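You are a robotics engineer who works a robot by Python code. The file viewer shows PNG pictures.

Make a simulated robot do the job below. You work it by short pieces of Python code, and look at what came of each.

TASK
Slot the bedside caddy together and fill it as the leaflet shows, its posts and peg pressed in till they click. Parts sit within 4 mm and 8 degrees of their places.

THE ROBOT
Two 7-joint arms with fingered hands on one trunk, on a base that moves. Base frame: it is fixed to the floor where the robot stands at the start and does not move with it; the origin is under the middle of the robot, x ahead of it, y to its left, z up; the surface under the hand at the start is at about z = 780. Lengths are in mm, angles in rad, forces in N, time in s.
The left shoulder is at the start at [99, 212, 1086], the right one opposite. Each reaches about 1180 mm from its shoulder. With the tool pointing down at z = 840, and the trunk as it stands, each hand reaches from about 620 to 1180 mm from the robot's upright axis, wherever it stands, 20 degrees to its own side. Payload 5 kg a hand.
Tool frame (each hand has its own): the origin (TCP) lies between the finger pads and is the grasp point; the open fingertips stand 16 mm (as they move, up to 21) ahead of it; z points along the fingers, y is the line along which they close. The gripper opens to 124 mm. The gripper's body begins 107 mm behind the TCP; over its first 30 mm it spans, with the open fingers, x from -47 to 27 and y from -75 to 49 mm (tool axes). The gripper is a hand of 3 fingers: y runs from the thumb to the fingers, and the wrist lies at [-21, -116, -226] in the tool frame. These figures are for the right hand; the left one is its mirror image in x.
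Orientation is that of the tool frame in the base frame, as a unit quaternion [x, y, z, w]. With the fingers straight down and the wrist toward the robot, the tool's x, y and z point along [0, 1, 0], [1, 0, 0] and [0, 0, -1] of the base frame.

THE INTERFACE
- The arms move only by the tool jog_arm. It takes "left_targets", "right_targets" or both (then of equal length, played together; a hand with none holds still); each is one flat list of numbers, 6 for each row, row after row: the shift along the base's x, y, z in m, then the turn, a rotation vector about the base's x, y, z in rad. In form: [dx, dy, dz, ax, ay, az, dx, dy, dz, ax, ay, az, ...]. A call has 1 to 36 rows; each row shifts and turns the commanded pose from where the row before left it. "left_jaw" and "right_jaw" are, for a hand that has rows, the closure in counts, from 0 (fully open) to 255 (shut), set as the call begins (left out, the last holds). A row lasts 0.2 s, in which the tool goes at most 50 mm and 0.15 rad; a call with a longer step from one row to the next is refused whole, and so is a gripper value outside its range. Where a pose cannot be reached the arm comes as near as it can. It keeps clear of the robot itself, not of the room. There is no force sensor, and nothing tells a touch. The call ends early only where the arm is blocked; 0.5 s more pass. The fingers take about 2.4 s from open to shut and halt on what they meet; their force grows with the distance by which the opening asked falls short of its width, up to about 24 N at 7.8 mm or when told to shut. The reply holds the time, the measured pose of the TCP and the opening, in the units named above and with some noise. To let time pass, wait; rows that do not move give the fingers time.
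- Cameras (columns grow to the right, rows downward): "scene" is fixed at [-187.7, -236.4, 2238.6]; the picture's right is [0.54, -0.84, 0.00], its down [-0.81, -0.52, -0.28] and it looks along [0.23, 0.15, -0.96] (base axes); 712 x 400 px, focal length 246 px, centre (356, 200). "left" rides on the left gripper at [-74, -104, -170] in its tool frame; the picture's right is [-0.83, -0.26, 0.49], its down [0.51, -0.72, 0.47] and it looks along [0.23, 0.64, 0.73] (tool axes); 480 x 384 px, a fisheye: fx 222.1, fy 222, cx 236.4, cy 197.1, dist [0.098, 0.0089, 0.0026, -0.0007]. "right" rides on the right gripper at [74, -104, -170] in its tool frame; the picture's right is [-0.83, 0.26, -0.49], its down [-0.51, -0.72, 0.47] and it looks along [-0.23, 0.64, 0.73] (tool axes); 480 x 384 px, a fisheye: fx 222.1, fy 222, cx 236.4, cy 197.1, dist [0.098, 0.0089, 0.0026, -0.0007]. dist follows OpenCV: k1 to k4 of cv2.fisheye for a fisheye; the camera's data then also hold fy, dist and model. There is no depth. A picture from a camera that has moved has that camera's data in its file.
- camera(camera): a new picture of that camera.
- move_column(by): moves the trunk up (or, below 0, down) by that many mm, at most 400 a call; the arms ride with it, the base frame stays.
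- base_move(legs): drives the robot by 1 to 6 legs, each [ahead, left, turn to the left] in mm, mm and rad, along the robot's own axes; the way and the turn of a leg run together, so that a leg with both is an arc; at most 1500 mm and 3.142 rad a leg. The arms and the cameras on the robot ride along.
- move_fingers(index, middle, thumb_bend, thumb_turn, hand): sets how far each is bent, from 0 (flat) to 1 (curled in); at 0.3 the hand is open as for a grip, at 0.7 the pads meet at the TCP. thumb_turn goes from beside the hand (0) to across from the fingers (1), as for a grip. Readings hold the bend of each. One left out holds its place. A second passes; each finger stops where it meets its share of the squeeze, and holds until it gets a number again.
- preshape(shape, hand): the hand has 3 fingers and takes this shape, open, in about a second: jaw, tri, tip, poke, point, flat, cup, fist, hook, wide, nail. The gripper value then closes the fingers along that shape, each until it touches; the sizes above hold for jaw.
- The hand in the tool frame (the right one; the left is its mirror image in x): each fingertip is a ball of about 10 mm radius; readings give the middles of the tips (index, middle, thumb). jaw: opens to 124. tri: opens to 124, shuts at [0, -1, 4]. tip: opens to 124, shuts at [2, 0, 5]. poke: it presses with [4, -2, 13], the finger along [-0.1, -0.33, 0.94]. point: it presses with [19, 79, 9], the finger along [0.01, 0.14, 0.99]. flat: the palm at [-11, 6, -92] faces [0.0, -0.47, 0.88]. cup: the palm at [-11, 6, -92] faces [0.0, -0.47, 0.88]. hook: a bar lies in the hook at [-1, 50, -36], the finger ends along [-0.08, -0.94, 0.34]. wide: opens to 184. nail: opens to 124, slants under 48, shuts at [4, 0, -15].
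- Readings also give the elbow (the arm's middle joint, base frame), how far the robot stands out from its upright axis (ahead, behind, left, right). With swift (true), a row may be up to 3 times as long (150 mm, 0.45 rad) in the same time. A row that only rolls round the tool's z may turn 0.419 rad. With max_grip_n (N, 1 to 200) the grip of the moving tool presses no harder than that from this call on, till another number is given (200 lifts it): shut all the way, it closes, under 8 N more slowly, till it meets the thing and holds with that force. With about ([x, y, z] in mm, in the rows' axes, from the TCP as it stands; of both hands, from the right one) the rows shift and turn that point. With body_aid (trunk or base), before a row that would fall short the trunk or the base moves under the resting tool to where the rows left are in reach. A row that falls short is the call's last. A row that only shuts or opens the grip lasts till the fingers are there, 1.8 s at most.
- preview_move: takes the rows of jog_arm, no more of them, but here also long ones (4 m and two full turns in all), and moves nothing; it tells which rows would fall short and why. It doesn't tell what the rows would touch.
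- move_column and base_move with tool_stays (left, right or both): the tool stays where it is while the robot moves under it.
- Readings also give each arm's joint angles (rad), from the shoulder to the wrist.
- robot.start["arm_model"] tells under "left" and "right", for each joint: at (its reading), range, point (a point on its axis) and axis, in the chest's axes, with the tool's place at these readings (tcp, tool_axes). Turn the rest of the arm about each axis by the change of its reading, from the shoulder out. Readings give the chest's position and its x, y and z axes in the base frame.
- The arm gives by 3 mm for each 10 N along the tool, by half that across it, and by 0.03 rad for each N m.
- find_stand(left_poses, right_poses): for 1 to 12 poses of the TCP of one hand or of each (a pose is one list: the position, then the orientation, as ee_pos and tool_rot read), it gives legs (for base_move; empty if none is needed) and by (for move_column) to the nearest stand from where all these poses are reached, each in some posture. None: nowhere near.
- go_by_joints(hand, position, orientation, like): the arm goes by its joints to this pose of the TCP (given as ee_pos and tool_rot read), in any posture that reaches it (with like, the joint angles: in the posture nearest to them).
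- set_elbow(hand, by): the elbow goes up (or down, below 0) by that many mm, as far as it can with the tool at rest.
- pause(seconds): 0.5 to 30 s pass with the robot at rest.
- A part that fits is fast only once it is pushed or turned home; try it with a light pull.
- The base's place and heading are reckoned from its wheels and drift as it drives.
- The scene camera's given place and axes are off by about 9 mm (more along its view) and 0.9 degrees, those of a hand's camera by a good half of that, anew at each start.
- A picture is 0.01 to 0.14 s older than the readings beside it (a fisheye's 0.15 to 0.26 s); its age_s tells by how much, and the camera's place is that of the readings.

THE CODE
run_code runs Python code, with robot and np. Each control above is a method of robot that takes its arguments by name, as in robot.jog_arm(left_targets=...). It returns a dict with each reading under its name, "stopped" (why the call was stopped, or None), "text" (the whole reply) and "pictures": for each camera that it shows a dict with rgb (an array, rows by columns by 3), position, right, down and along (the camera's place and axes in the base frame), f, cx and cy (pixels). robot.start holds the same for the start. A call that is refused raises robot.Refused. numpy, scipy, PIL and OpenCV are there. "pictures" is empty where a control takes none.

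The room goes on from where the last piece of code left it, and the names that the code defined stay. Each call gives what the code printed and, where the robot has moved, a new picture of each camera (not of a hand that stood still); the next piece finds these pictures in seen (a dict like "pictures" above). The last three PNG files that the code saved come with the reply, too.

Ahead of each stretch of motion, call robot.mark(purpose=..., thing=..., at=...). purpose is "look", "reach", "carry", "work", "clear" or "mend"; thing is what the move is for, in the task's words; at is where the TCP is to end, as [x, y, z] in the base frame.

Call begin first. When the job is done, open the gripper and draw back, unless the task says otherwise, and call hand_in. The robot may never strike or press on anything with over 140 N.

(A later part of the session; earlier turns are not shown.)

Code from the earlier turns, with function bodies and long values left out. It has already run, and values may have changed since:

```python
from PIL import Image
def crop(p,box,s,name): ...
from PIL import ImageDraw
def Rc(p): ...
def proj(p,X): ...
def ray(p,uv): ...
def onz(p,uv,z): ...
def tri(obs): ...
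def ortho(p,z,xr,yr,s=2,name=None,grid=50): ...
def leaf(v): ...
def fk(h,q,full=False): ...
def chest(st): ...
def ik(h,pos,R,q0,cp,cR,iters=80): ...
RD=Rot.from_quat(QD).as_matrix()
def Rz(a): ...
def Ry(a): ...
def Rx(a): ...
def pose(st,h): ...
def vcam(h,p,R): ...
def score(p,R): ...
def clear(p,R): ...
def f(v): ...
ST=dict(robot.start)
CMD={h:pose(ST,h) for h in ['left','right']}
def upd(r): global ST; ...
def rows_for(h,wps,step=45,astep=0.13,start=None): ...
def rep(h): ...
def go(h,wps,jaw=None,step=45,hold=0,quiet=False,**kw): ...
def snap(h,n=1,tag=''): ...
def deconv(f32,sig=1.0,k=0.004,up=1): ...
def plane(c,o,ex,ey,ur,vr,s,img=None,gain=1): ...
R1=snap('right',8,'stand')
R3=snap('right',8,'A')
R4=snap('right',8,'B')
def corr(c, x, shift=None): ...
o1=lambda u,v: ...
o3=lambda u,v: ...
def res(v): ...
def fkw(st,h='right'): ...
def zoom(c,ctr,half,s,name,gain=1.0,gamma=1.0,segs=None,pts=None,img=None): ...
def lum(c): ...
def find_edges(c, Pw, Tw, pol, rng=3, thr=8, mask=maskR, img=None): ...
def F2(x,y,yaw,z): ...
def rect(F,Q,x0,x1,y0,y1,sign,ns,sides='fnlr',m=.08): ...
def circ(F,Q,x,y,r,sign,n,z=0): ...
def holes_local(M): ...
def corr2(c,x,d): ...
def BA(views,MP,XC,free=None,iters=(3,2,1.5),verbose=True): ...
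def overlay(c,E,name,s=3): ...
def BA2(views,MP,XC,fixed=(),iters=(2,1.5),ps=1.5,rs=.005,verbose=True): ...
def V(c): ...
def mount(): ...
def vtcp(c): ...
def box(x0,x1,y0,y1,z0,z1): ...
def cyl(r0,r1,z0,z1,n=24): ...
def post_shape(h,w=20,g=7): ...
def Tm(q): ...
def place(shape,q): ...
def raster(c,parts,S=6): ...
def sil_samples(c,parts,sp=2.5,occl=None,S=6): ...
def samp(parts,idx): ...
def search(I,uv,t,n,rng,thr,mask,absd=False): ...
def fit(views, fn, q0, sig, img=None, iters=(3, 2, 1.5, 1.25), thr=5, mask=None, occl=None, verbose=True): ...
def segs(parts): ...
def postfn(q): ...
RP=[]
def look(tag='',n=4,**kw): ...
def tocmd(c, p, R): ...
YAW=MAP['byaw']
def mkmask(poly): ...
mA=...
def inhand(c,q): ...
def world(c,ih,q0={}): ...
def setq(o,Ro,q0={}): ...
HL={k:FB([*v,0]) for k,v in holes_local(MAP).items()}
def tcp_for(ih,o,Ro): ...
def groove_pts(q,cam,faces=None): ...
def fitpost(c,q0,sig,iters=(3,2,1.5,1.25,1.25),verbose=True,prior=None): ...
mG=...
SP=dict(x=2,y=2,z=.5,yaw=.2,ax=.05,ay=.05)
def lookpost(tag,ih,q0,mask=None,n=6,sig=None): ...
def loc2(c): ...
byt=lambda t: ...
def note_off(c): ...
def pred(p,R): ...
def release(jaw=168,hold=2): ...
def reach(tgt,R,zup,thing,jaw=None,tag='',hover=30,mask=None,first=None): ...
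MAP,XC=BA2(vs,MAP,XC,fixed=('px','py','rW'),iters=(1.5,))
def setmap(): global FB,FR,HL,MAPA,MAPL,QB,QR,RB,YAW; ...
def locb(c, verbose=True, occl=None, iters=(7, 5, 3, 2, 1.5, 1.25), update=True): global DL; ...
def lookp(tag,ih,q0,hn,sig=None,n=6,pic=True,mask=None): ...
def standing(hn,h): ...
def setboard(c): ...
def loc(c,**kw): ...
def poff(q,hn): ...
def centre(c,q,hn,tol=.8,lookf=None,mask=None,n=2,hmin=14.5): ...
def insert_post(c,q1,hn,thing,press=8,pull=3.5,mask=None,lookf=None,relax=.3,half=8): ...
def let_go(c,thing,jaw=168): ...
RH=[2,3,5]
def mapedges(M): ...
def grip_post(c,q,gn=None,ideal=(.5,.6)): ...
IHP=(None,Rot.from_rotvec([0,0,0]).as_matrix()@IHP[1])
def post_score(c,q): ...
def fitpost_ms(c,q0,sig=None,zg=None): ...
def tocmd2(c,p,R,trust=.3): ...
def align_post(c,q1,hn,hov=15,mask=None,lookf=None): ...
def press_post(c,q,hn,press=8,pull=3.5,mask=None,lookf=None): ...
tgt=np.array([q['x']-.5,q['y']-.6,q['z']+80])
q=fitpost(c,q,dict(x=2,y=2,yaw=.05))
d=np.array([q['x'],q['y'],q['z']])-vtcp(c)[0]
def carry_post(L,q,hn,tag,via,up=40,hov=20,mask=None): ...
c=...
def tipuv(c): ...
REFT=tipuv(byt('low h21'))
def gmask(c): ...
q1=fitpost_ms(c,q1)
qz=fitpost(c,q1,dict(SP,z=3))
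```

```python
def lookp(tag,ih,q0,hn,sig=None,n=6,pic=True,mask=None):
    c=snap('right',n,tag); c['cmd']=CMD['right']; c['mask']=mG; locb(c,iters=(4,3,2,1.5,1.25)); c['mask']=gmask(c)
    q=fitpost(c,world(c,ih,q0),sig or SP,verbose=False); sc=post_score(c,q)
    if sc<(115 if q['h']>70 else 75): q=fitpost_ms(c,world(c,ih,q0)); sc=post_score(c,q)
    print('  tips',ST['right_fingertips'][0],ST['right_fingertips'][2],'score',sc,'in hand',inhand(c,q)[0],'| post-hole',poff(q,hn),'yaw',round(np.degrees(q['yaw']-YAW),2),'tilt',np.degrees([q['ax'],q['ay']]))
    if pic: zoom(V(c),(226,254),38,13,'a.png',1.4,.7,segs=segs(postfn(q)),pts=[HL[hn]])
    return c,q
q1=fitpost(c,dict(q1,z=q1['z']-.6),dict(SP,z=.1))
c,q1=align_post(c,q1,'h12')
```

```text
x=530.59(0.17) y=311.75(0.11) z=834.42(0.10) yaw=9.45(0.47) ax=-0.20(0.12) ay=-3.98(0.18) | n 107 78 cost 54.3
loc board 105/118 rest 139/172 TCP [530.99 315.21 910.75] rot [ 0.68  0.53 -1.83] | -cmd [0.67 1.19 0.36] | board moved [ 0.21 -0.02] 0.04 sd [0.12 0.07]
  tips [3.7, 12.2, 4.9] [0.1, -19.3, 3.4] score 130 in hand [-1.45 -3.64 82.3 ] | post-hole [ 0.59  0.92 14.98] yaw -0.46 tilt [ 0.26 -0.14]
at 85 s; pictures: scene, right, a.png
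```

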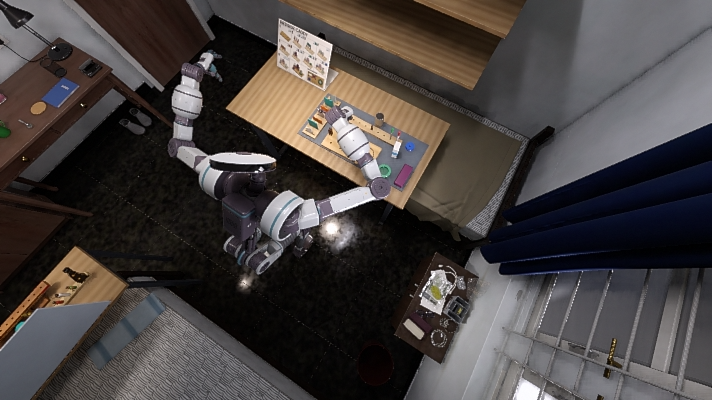

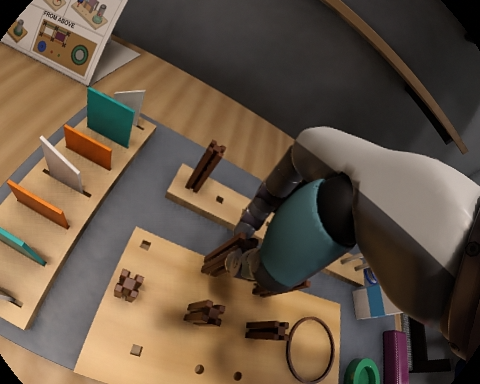

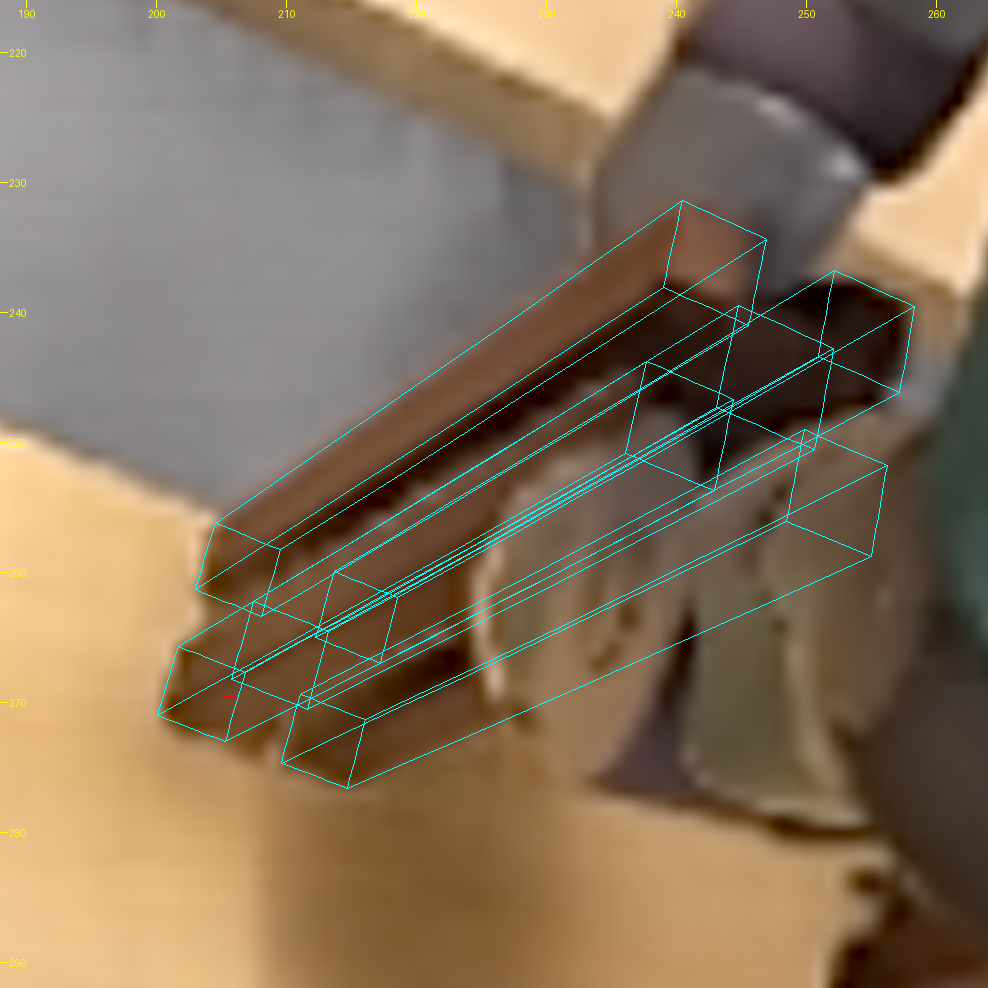

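```python
c,q1,ok=insert_post(c,q1,'h12','tall post',half=7.5)
```

```text
loc board 106/115 rest 132/164 TCP [530.07 313.88 903.95] rot [ 0.68  0.48 -1.81] | -cmd [0.01 0.44 1.04] | board moved [-0.23  0.03] -0.03 sd [0.13 0.07]
  tips [3.7, 12.2, 4.9] [0.1, -19.3, 3.4] score 135 in hand [-1.49 -3.37 82.77] | post-hole [ 0.2  -0.47  7.71] yaw -0.62 tilt [ 0.39 -0.12]
loc board 101/110 rest 131/164 TCP [529.71 314.46 894.03] rot [ 0.75  0.22 -1.86] | -cmd [-0.25  0.78  7.84] | board moved [-0.03  0.03] 0.01 sd [0.14 0.07]
  tips [3.7, 12.2, 4.9] [-0.8, -19.6, 3.4] score 150 in hand [-2.23 -2.71 82.78] | post-hole [ 0.89 -0.59 -2.25] yaw -0.79 tilt [0.49 0.15]
  pressed, arm gives 7.5
loc board 99/113 rest 141/167 TCP [530.89 314.   895.18] rot [ 0.7   0.51 -1.77] | -cmd [ 0.94  0.33 -2.03] | board moved [ 0.17 -0.03] -0.01 sd [0.13 0.07]
  tips [3.7, 12.2, 4.9] [0.0, -20.1, 3.5] score 129 in hand [-1.9  -3.01 84.65] | post-hole [ 1.18 -0.7  -2.94] yaw -0.53 tilt [0.95 1.07]
  pulled, TCP rose 1.1 arm gives -2.4 post rose -0.7
at 89 s; pictures: scene, right, a.png
```

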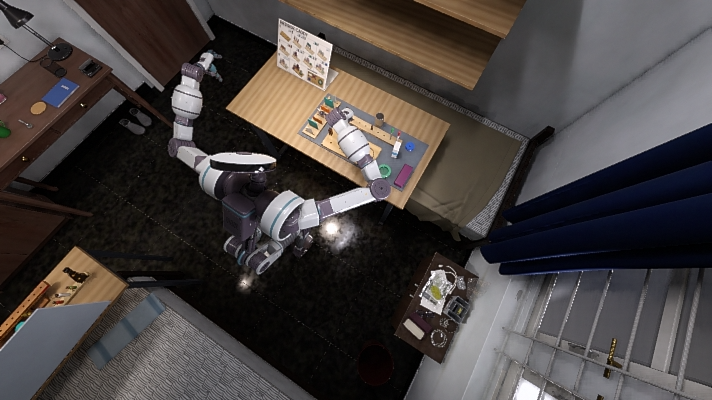

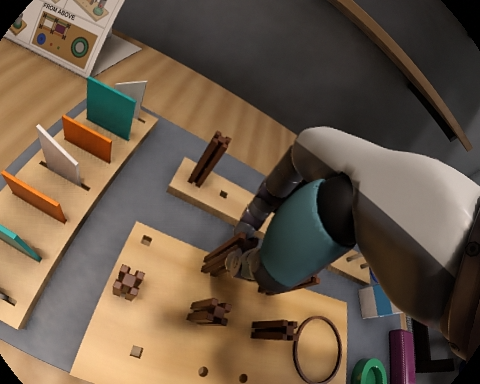

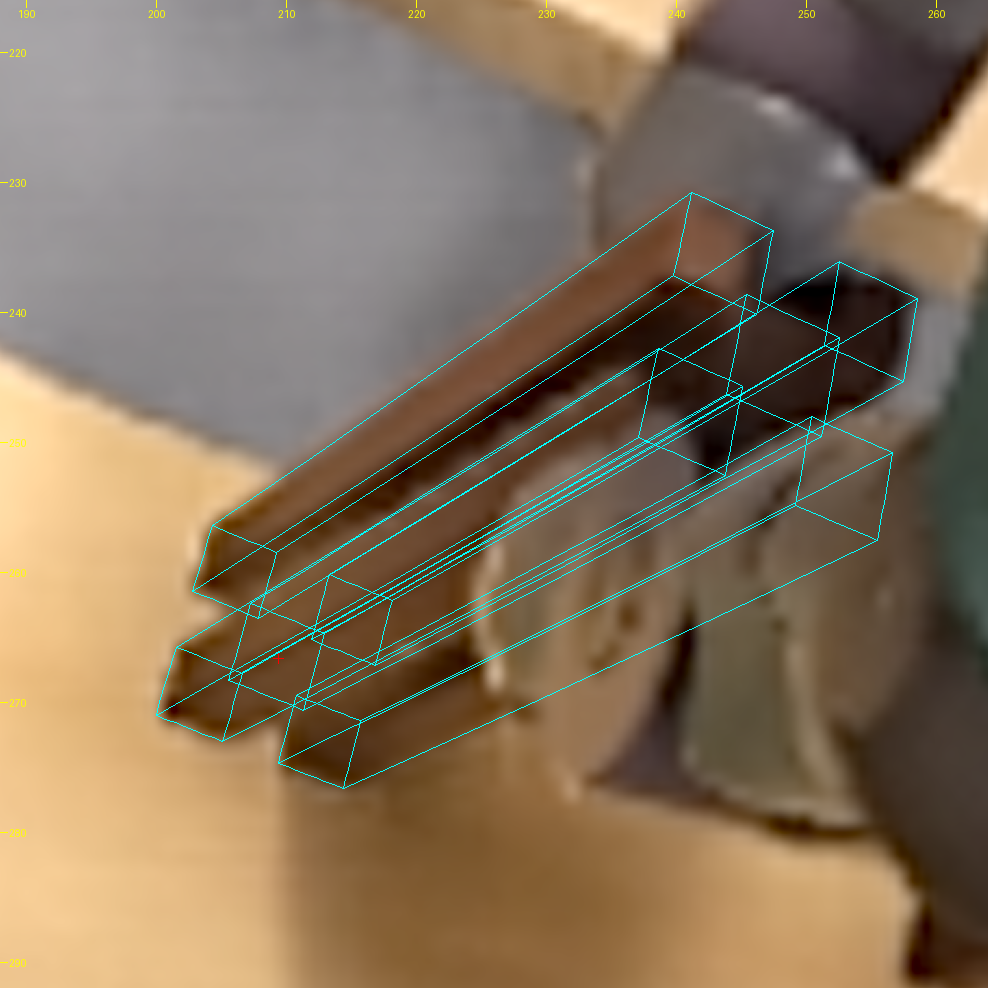

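```python
let_go(c,'tall post')
q=RP[0]; tgt=np.array([q['x']-.5,q['y']-.6,q['z']+79])
c=reach(tgt,Rz(MAP['ryaw'])@RD,935,'tall post',tag='at t3',mask=mA,first=22)
q=fitpost(c,q,dict(x=2,y=2,yaw=.05)); d=np.array([q['x'],q['y'],q['z']])-vtcp(c)[0]; print(d)
if np.hypot(*d[:2])<4:
    L=grip_post(c,q)+.3; RH.append(0); setmap()
    c,q1=carry_post(L,q,'h11','tall post',[])
    c['mask']=gmask(c); q1=fitpost_ms(c,q1); print(inhand(c,q1)[0],poff(q1,'h11'))
    zoom(V(c),(226,254),38,13,'a.png',1.4,.7,segs=segs(postfn(q1)),pts=[HL['h11']])
```

```text
right t 93.2 pos [636.3 377.3 889.4] err [-1.76  1.46  1.6 ] rot err(deg) [0.11 0.21 0.26] open 43.2 q [ 1.98  0.47 -1.19  1.59  0.83 -1.49  0.98]
loc board 58/58 rest 187/203 TCP [638.67 376.65 888.67] rot [0.06 0.4  1.67] | -cmd [0.61 0.82 0.87] | board moved [ 0.35 -0.05] -0.22 sd [0.08 0.1 ]
off target [0.63 1.15 0.51]
x=637.76(0.13) y=375.89(0.09) yaw=0.84(0.40) | n 87 88 cost 49.5
[ -0.91  -0.77 -79.51]
opening 16.3 [[3.5, 11.6, 4.4], [-13.3, -3.5, -60.1], [0.2, -17.6, 3.2]]
loc board 78/88 rest 192/206 TCP [522.89 393.83 912.61] rot [ 0.4  -3.48  4.08] | -cmd [ 0.46 -0.31  0.33] | board moved [-0.02 -0.18] -0.11 sd [0.11 0.08]
[[3.8, 11.4, 5.0], [-13.0, -2.7, -71.4], [-0.2, -16.8, 2.3]] 12.1
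[np.int64(138), np.int64(137), np.int64(136), np.int64(123), np.int64(123), np.int64(122), np.int64(96), np.int64(96), np.int64(90)]
x=526.74(0.17) y=393.69(0.11) z=833.75(0.10) yaw=10.05(0.45) ax=-1.40(0.13) ay=-6.36(0.21) | n 100 79 cost 46.4
in hand [-0.8  -0.98 78.95] | post-hole [ 5.35 -1.83 20.26] yaw 6.8
[np.int64(142), np.int64(141), np.int64(141), np.int64(141), np.int64(140), np.int64(140), np.int64(140), np.int64(140), np.int64(140)]
x=526.76(0.17) y=393.67(0.11) z=833.73(0.10) yaw=9.78(0.43) ax=-1.44(0.13) ay=-6.30(0.20) | n 105 82 cost 51.0
[-0.82 -0.97 78.97] [ 5.37 -1.86 20.24]
at 97 s; pictures: scene, right, a.png
```

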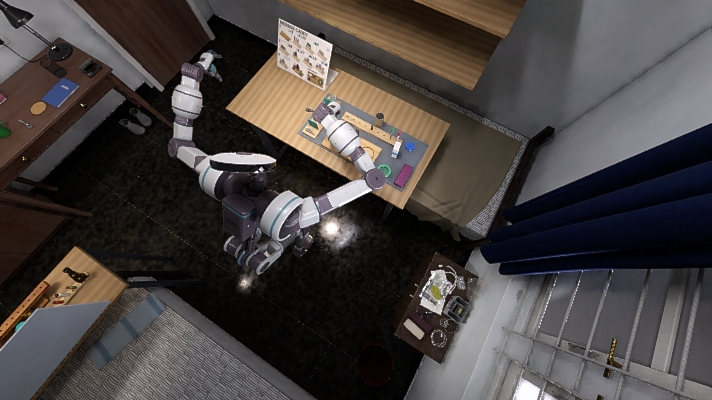

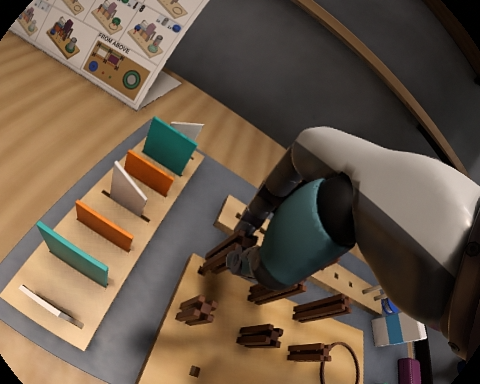

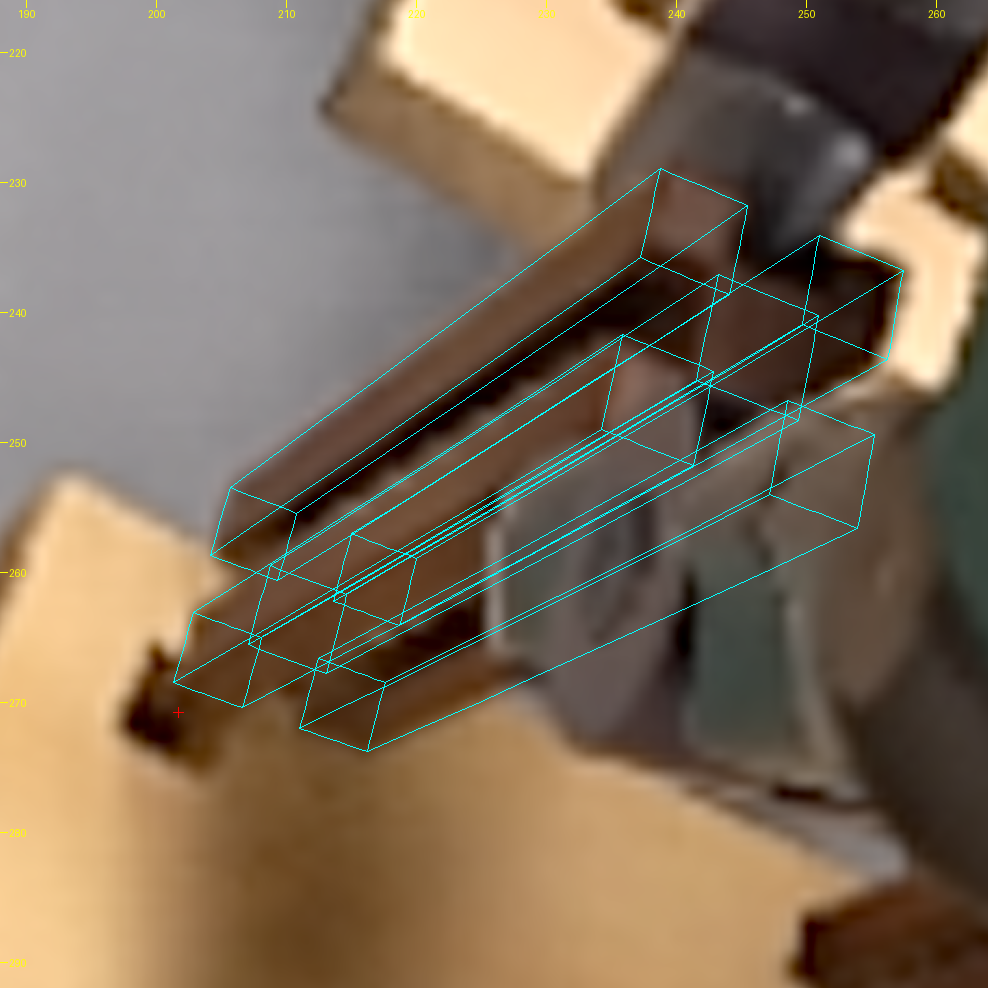

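```python
c,q1=align_post(c,q1,'h11')
if np.hypot(*poff(q1,'h11')[:2])<2 and abs(q1['yaw']-YAW)<.04 and np.hypot(q1['ax'],q1['ay'])<.03:
    c,q1,ok=insert_post(c,q1,'h11','tall post',half=7.5)
```

```text
loc board 75/89 rest 152/183 TCP [526.23 393.37 907.03] rot [ 2.23  2.41 -2.6 ] | -cmd [ 0.13  0.17 -0.38] | board moved [-0.06  0.21] -0.06 sd [0.14 0.09]
  tips [3.8, 11.4, 5.0] [-0.2, -16.8, 2.3] score 116 in hand [-0.93 -0.82 79.04] | post-hole [ 0.61 -0.04 14.63] yaw -0.16 tilt [0.23 0.05]
loc board 76/86 rest 151/179 TCP [525.71 393.48 901.86] rot [ 2.18  2.43 -2.58] | -cmd [0.06 0.22 1.58] | board moved [-0.05 -0.08] 0.03 sd [0.16 0.09]
  tips [3.8, 11.4, 5.0] [-0.2, -16.8, 2.3] score 118 in hand [-0.99 -0.75 79.36] | post-hole [ 0.27 -0.01  9.13] yaw -0.76 tilt [0.28 0.26]
CHECK 1.9584662210340866
at 99 s; pictures: scene, right, a.png
```

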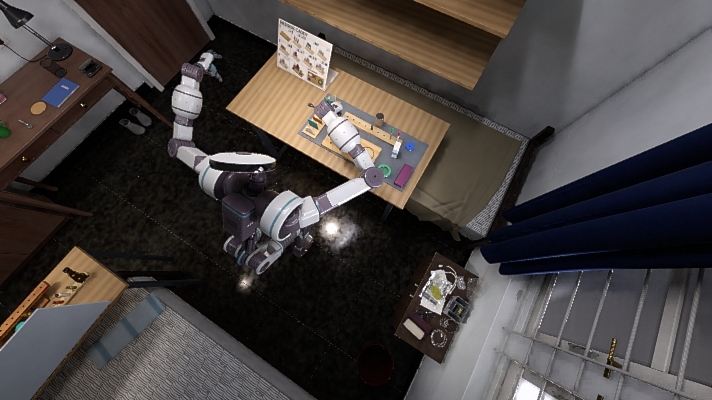

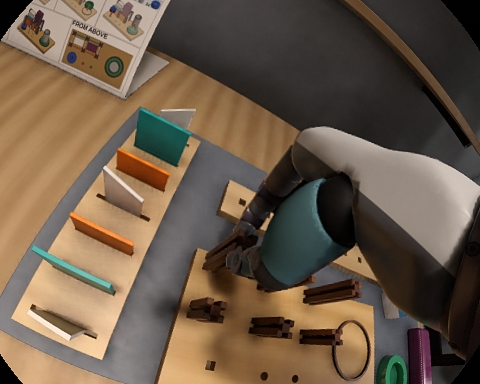

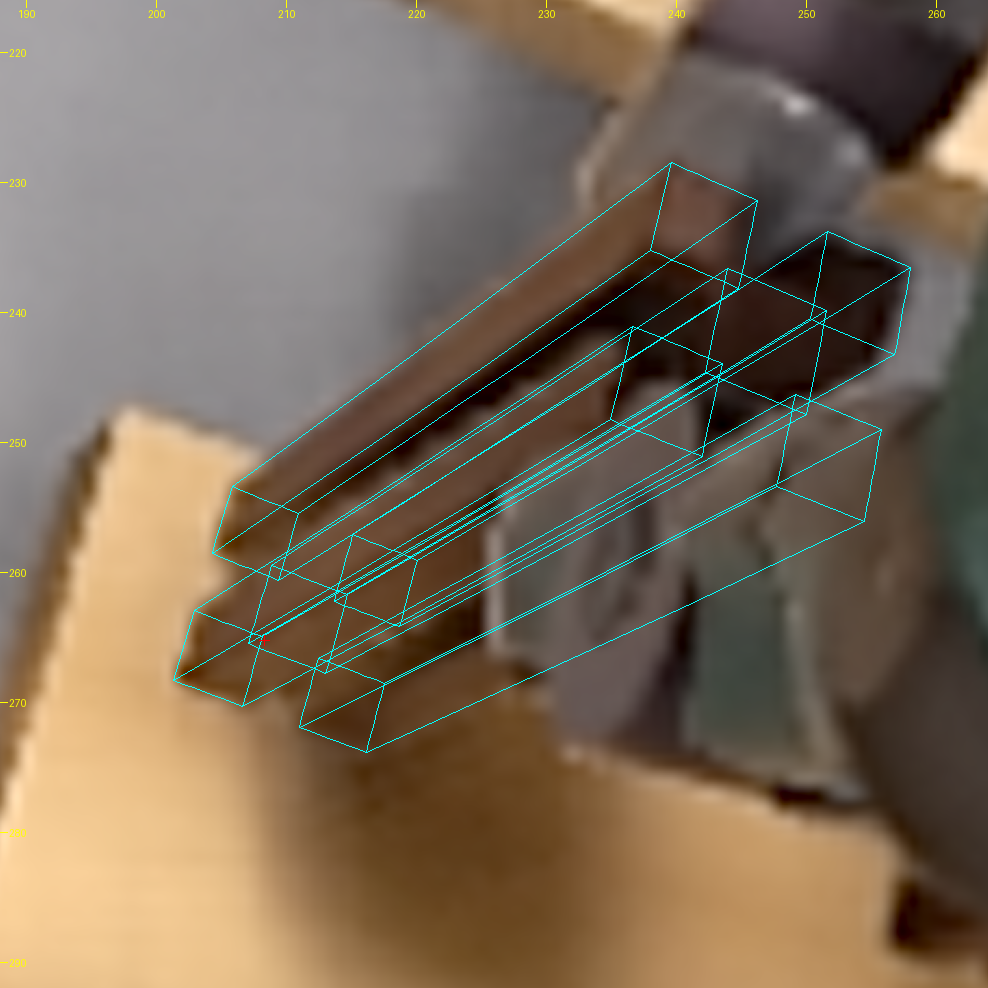

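```python
p0,Rk=CMD['right']; go('right',[(p0-[.1,0,4],Rk,2)],hold=1,quiet=True)
c,q1=lookp('half2 h11',inhand(c,q1),q1,'h11')
if poff(q1,'h11')[2]<7: c,q1,ok=press_post(c,q1,'h11')
```

```text
loc board 73/82 rest 153/173 TCP [527.   393.99 897.29] rot [ 2.18  2.43 -2.58] | -cmd [1.45 0.73 1.01] | board moved [0.   0.04] 0.03 sd [0.16 0.09]
  tips [3.8, 11.4, 5.0] [-0.2, -16.8, 2.3] score 121 in hand [-1.44 -0.99 79.72] | post-hole [ 1.36 -0.01  4.2 ] yaw -0.51 tilt [-0.02  0.58]
loc board 72/82 rest 147/170 TCP [525.83 393.33 890.6 ] rot [ 2.28  2.14 -2.66] | -cmd [0.96 0.07 7.52] | board moved [-0.08  0.01] 0.05 sd [0.16 0.09]
  tips [3.8, 11.4, 5.0] [-0.2, -16.8, 2.3] score 140 in hand [-2.07  0.53 82.35] | post-hole [ 2.21 -1.16 -5.21] yaw -1.09 tilt [0.88 1.13]
  pressed, arm gives 7.2
loc board 77/84 rest 145/170 TCP [525.59 393.23 891.42] rot [ 2.2   2.36 -2.64] | -cmd [ 0.72 -0.03 -2.37] | board moved [ 0.03 -0.01] -0.02 sd [0.16 0.09]
  tips [3.8, 11.4, 5.0] [-0.2, -16.8, 2.3] score 132 in hand [-1.55  0.51 81.73] | post-hole [ 1.58 -0.86 -3.75] yaw -1.55 tilt [0.68 0.83]
  pulled, TCP rose 0.8 arm gives -2.7 post rose 1.5
at 103 s; pictures: scene, right, a.png
```

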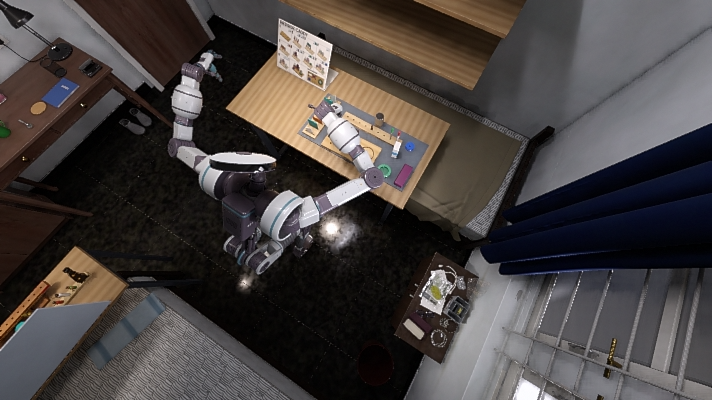

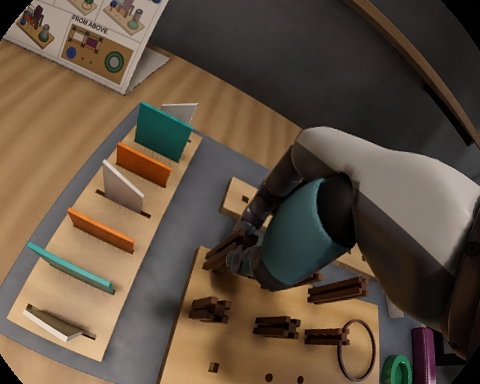

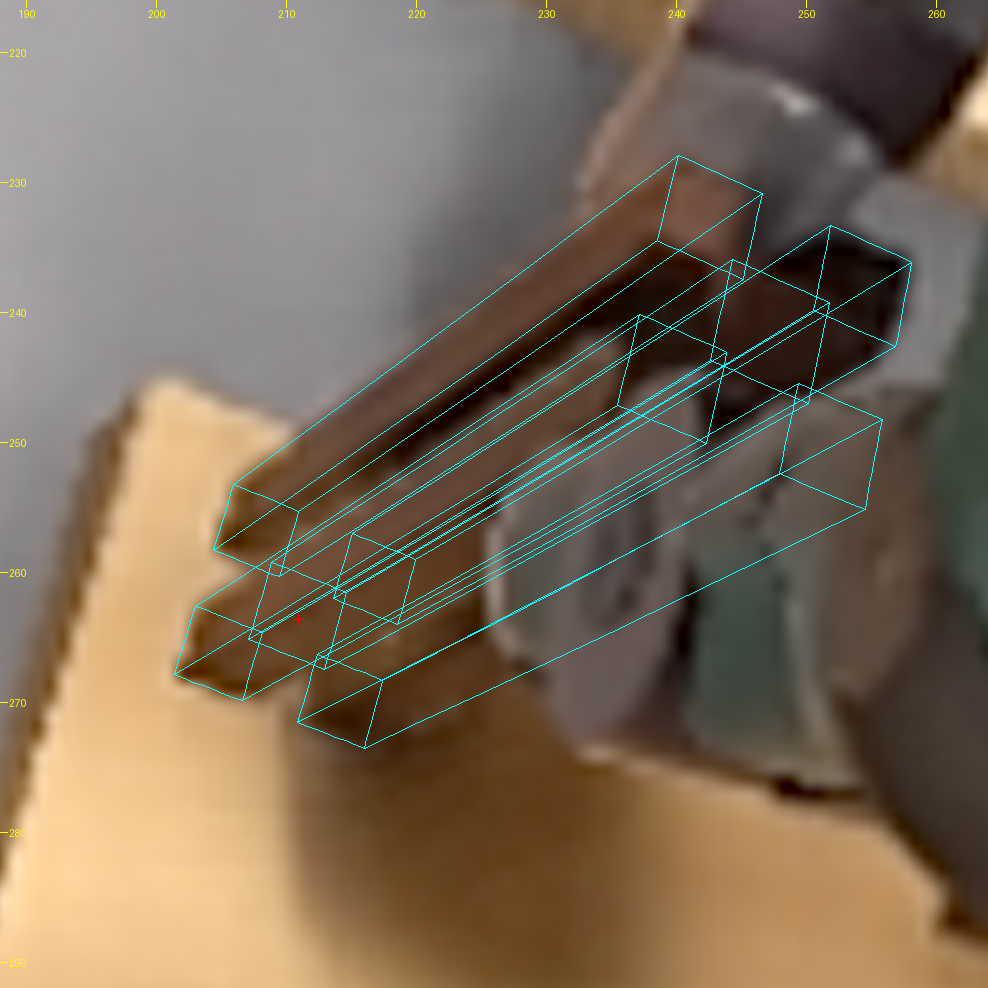

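```python
CL=c
FK_,QK=F2(MAP['kx'],MAP['ky'],MAP['kyaw'],MAP['rz'])
def panel_shape(q):
    t=q['t']/2;w=q['w']/2; v,e=box(-t,t,-w,w,q.get('z0',0),q['hl']); v=v.copy(); v[4:6,2]=q.get('hr',q['hl']); return [(v,e)]
def panelfn(q): return place(panel_shape(q),q)
PV=[R1,R3,R4,byt('hover h21'),byt('low h22'),byt('hover h11'),byt('at t3'),byt('hover h12')]
for k in PV:
    k['cmd']=k.get('cmd',CMD['right'])
col=lambda c:c['f32']
PN={}
for i,(n,w,hl,hr) in enumerate([('d1',48,40,68),('t1',72,70,None),('o1',72,38,None),('d2',48,68,40),('o2',72,38,None),('t2',72,70,None),('d3',48,40,68)]):
    p=FK_([-305+i*49,50,0]); PN[n]=dict(x=p[0],y=p[1],z=p[2],yaw=MAP['kyaw'],ax=0,ay=0,t=4,w=w,hl=hl)
    if hr: PN[n]['hr']=hr
S=sum([segs(panelfn(q)) for q in PN.values()],[])
zoom(V(R3),(115,130),115,6,'a.png',1.2,.9,segs=S); zoom(V(byt('hover h21')),(115,200),125,5.5,'b.png',1.2,.9,segs=S)
```

```text
at 103 s; pictures: a.png, b.png
```

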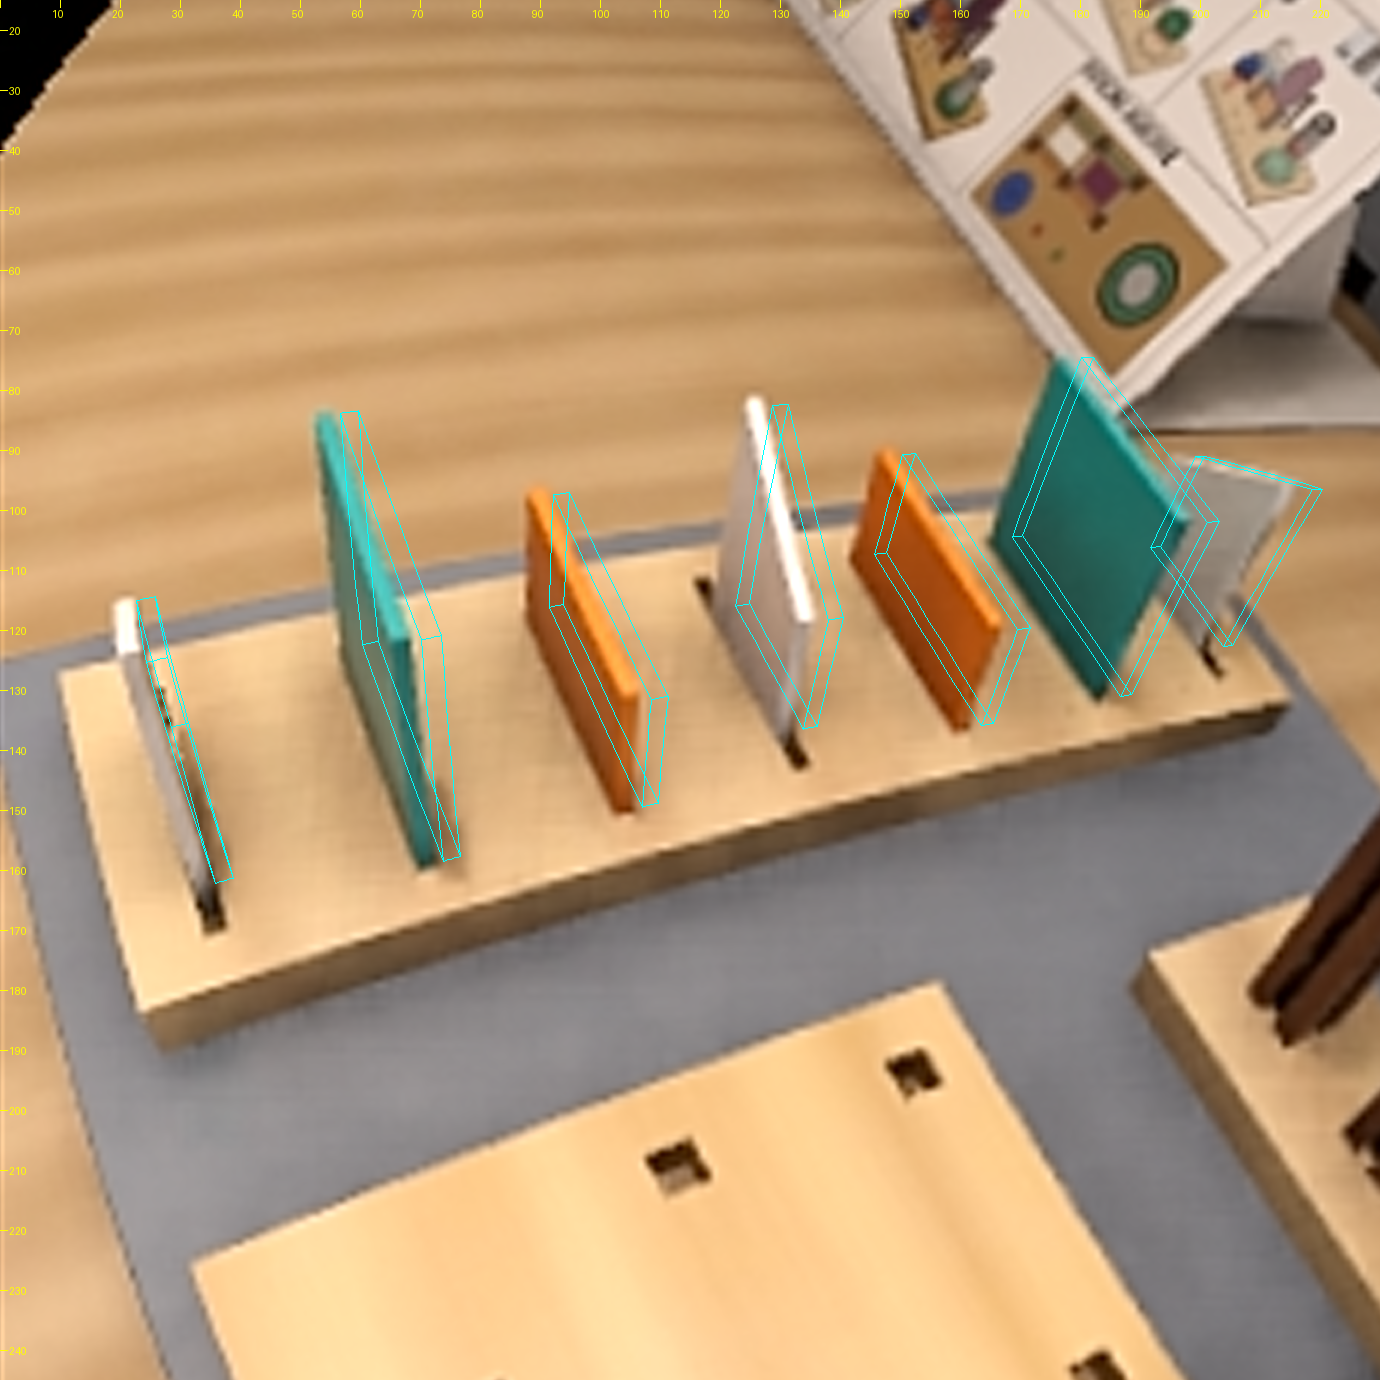

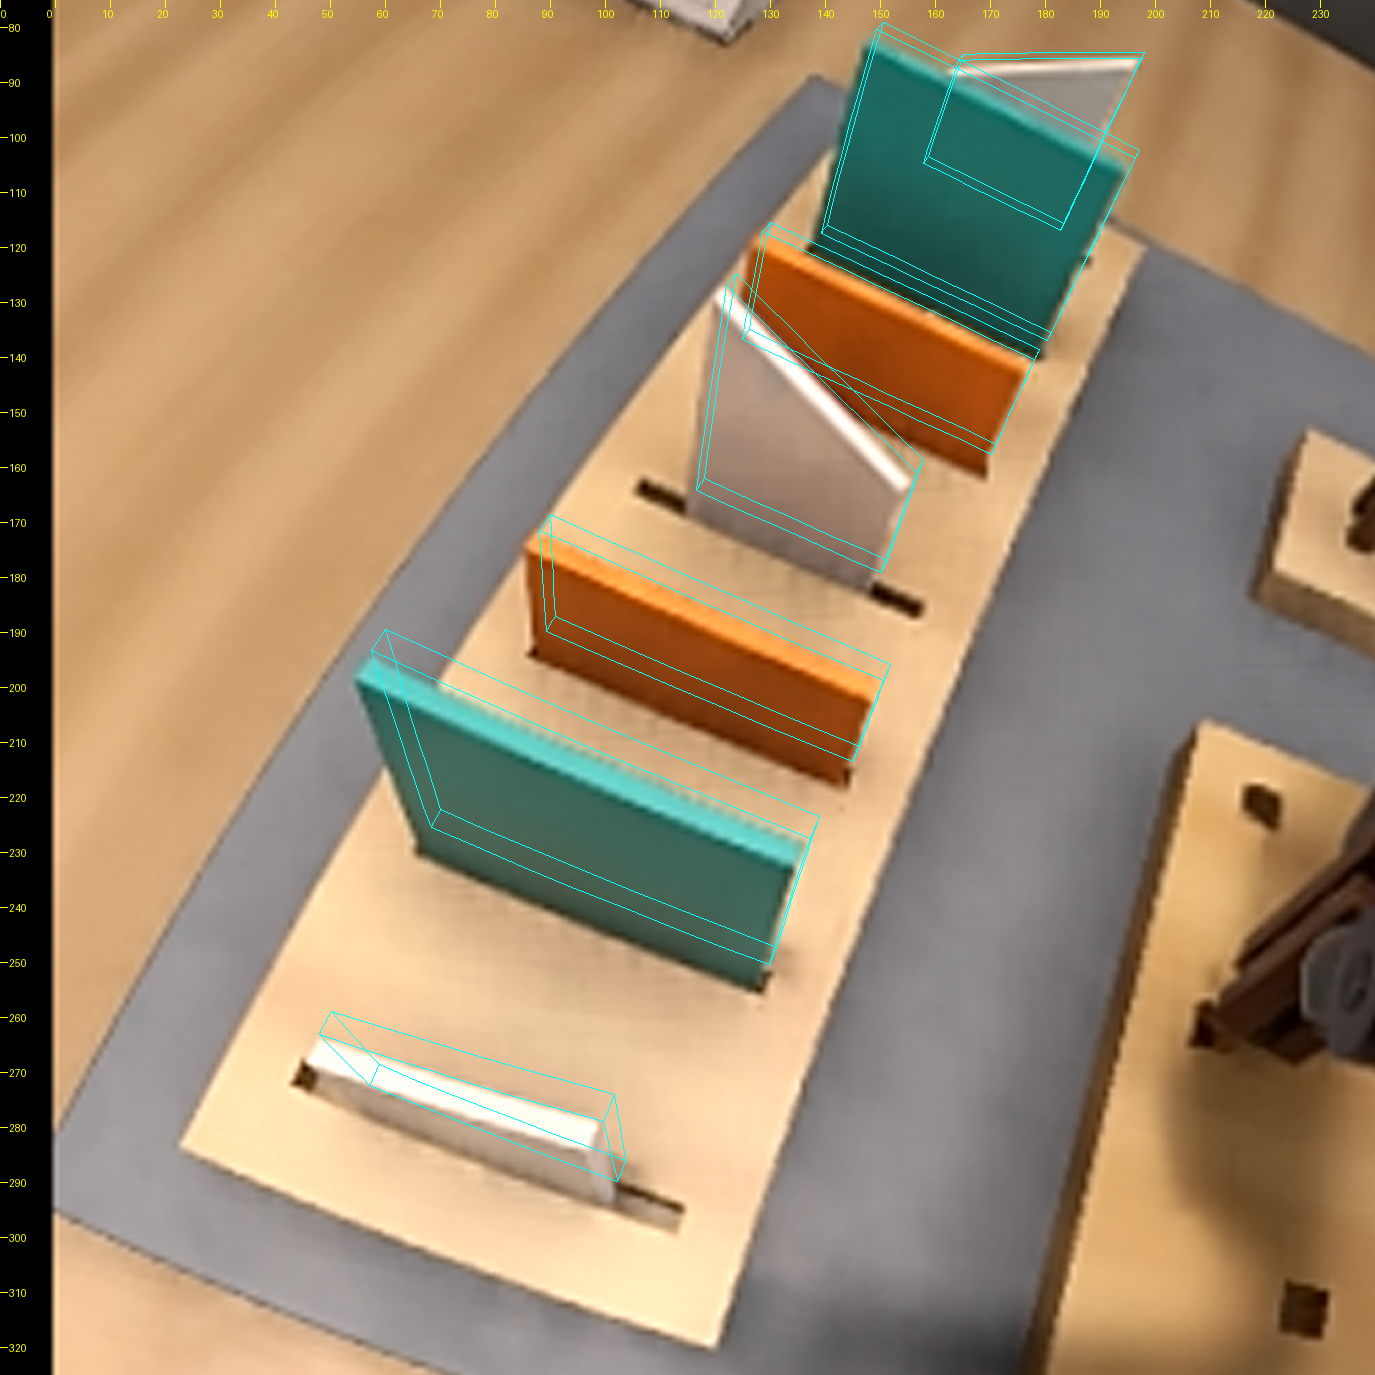

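```python
PV=[R1,R3,R4,byt('hover h21'),byt('low h22'),byt('hover h11'),byt('at t3'),byt('hover h12')]
for n in PN: PN[n]['x']-=5.5
for n in PN:
    sg=dict(x=2,y=2,t=1,w=3,hl=4,ay=.03,yaw=.02)
    if 'hr' in PN[n]: sg['hr']=4
    print(n,end=' '); PN[n]=fit(PV,panelfn,PN[n],sg,img=col,iters=(2.5,1.5,1.25),thr=6)
k=byt('hover h21'); print(onz(V(k),[[44,270],[113,297],[106,163.5],[157,186]],MAP['rz']))
zoom(V(k),(85,280),45,12,'a.png',1.1,.9,segs=segs(panelfn(dict(PN['d1'],z0=-14))))
k=R4; zoom(V(k),(50,280),45,12,'b.png',1.1,.9,segs=segs(panelfn(dict(PN['d2'],z0=-14))))
```

```text
d1 x=398.58(0.04) y=520.99(0.16) t=4.36(0.05) w=51.14(0.33) hl=37.89(0.49) ay=0.96(0.05) yaw=1.65(0.07) hr=67.46(0.69) | n [61, 109, 63, 26, 98, 4] med [0.18, 0.24, 0.11, 0.18, 0.14, 0.39]
t1 x=447.01(0.05) y=520.04(0.06) t=4.50(0.10) w=70.19(0.12) hl=70.67(0.18) ay=0.45(0.08) yaw=1.58(0.06) | n [89, 119, 1, 101, 77, 87, 57] med [0.08, 0.2, 0.55, 0.15, 0.12, 0.2, 0.11]
o1 x=493.20(0.09) y=521.40(0.06) t=0.64(0.18) w=70.98(0.12) hl=39.31(0.26) ay=1.40(0.12) yaw=1.70(0.06) | n [86, 85, 26, 95, 81, 74, 30, 80] med [0.08, 0.34, 0.24, 0.09, 0.18, 0.09, 0.47, 0.09]
d2 x=542.84(0.05) y=523.13(0.05) t=4.09(0.07) w=46.68(0.10) hl=71.27(0.15) ay=0.68(0.07) yaw=1.74(0.10) hr=41.72(0.18) | n [81, 78, 103, 91, 72, 81, 66, 78] med [0.2, 0.3, 0.29, 0.15, 0.17, 0.11, 0.53, 0.15]
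o2 x=591.25(0.09) y=524.45(0.05) t=4.53(0.17) w=70.56(0.12) hl=41.07(0.12) ay=0.55(0.25) yaw=1.37(0.09) | n [63, 81, 73, 92, 72, 92, 73, 89] med [0.14, 0.22, 0.44, 0.12, 0.11, 0.11, 0.36, 0.09]
t2 x=638.77(0.09) y=525.79(0.05) t=3.79(0.18) w=70.70(0.09) hl=67.79(0.14) ay=0.70(0.13) yaw=1.47(0.10) | n [130, 112, 109, 137, 110, 121, 81, 110] med [0.2, 0.14, 0.28, 0.14, 0.32, 0.12, 0.38, 0.11]
d3 x=686.10(0.16) y=527.07(0.08) t=2.26(0.26) w=48.06(0.17) hl=41.99(0.21) ay=1.04(0.28) yaw=0.61(0.32) hr=73.14(0.17) | n [88, 80, 81, 49, 48, 50, 85, 50] med [0.33, 0.22, 0.22, 0.15, 0.24, 0.12, 0.31, 0.23]
[[398.11 555.95 809.16]
 [399.8  482.6  809.16]
 [542.28 559.4  809.16]
 [544.41 487.23 809.16]]
at 103 s; pictures: a.png, b.png
```

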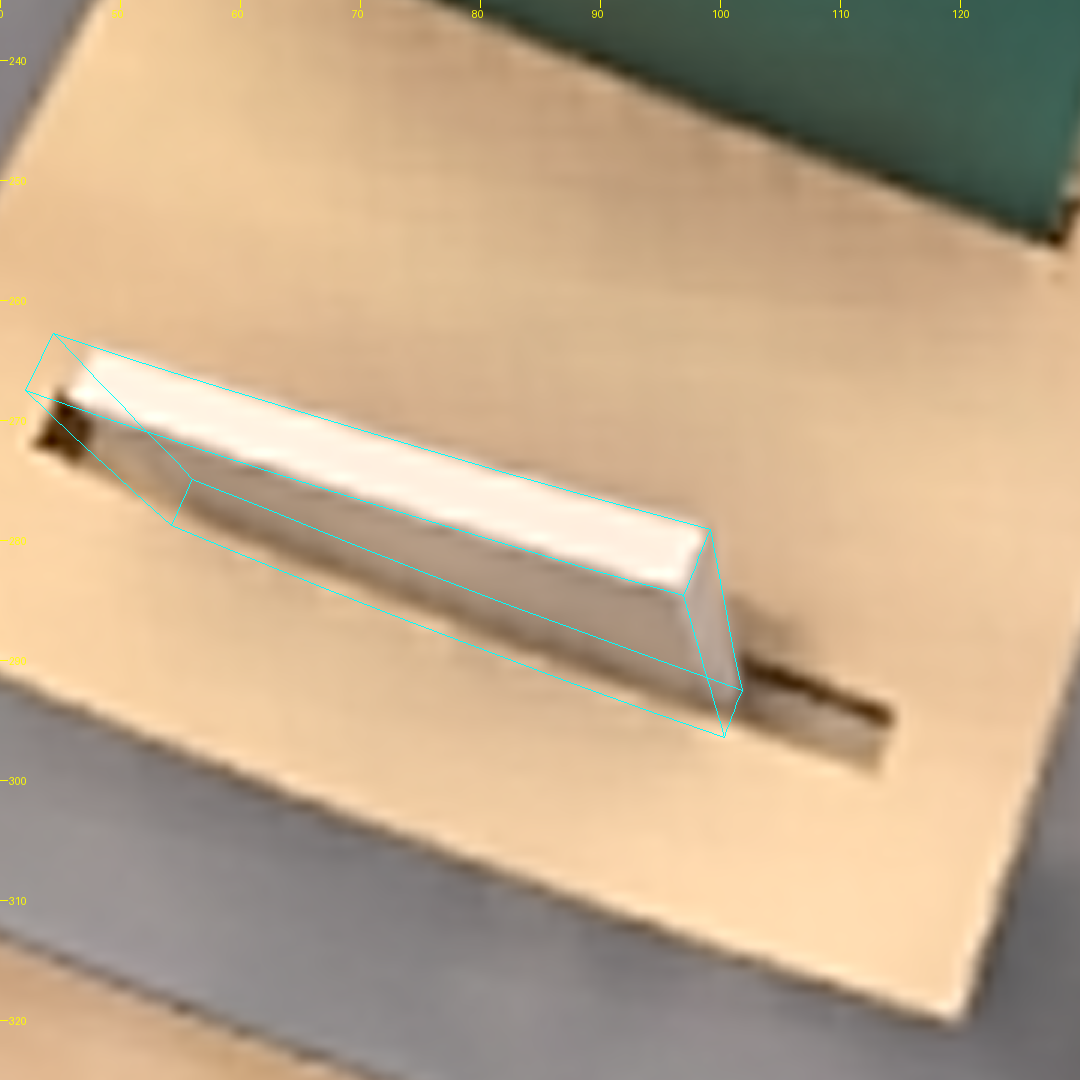

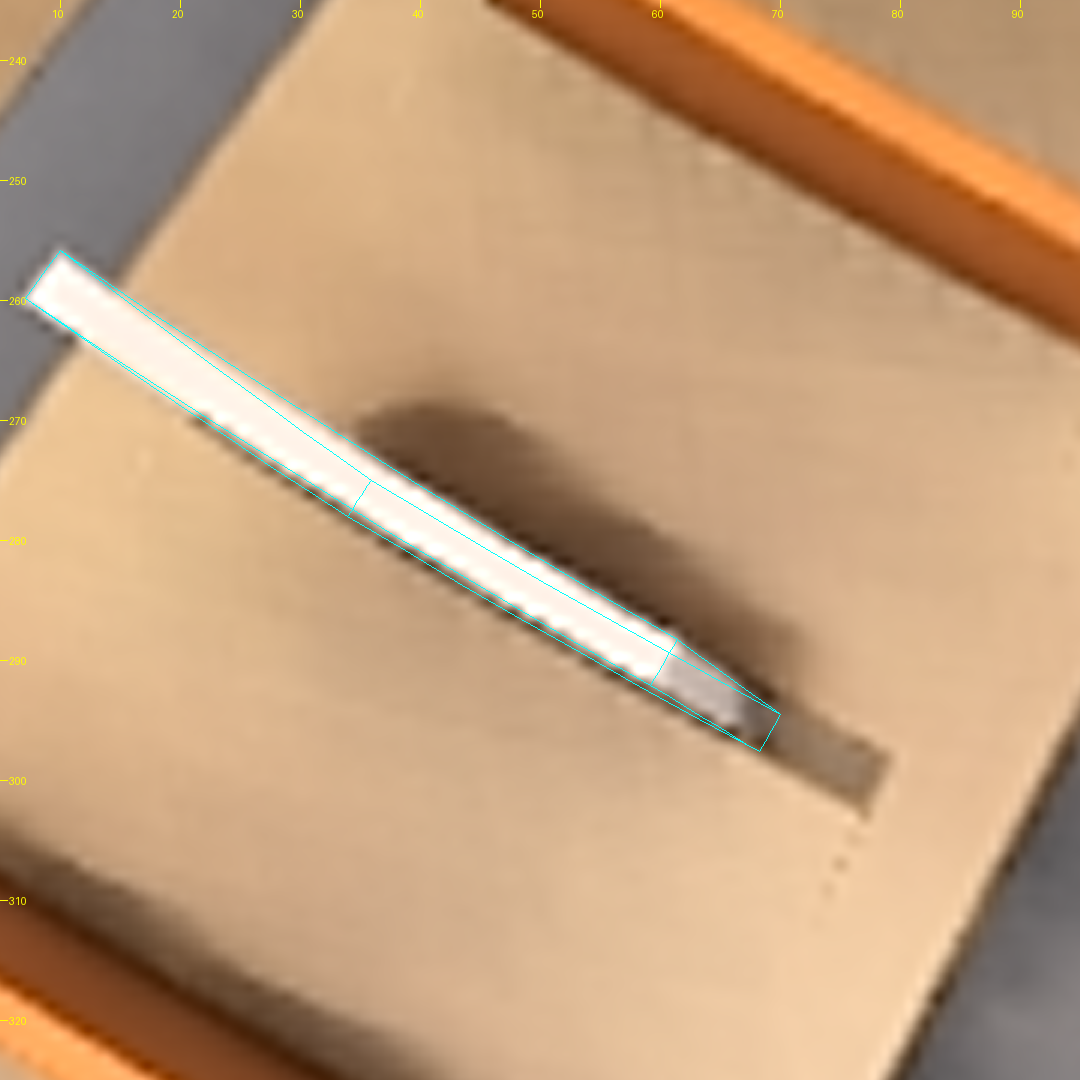

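```python
def plane_img(c,q,z,half,s,gain=1.6,gamma=.7,img=None):
    R=Tm(q);o=np.array([q['x'],q['y'],q['z']])+R[:,2]*z
    im=plane(V(c),o,-R[:,1],R[:,0],(-half,half),(-half,half),s,img=c['f32'] if img is None else img,gain=gain)
    I=Image.fromarray((255*(im/255.)**gamma).astype(np.uint8)); d=ImageDraw.Draw(I)
    for k in(-10,-5,-3,3,5,10):
        d.line([(half+k)*s,0,(half+k)*s,12],fill=(0,255,255)); d.line([0,(half+k)*s,12,(half+k)*s],fill=(0,255,255))
    for a in(-10,-5,-3,3,5,10):
        for b in(-10,-5,-3,3,5,10): d.point([(half+a)*s,(half+b)*s],fill=(0,255,255))
    return I
ims=[]
for tag,qq,z in [('at s1',RP[1],90),('at s2',RP[1],90),('at s2',RP[0],90),('at s3',RP[1],90)]:
    ims.append(plane_img(byt(tag),qq,z,16,20))
W=Image.new('RGB',(1280,1280))
for i,I in enumerate(ims): W.paste(I,((i%2)*640,(i//2)*640))
W.save('a.png')
zoom(V(byt('at s2')),(135,165),50,13,'b.png',1.6,.7)
```

```text
at 103 s; pictures: a.png, b.png
```

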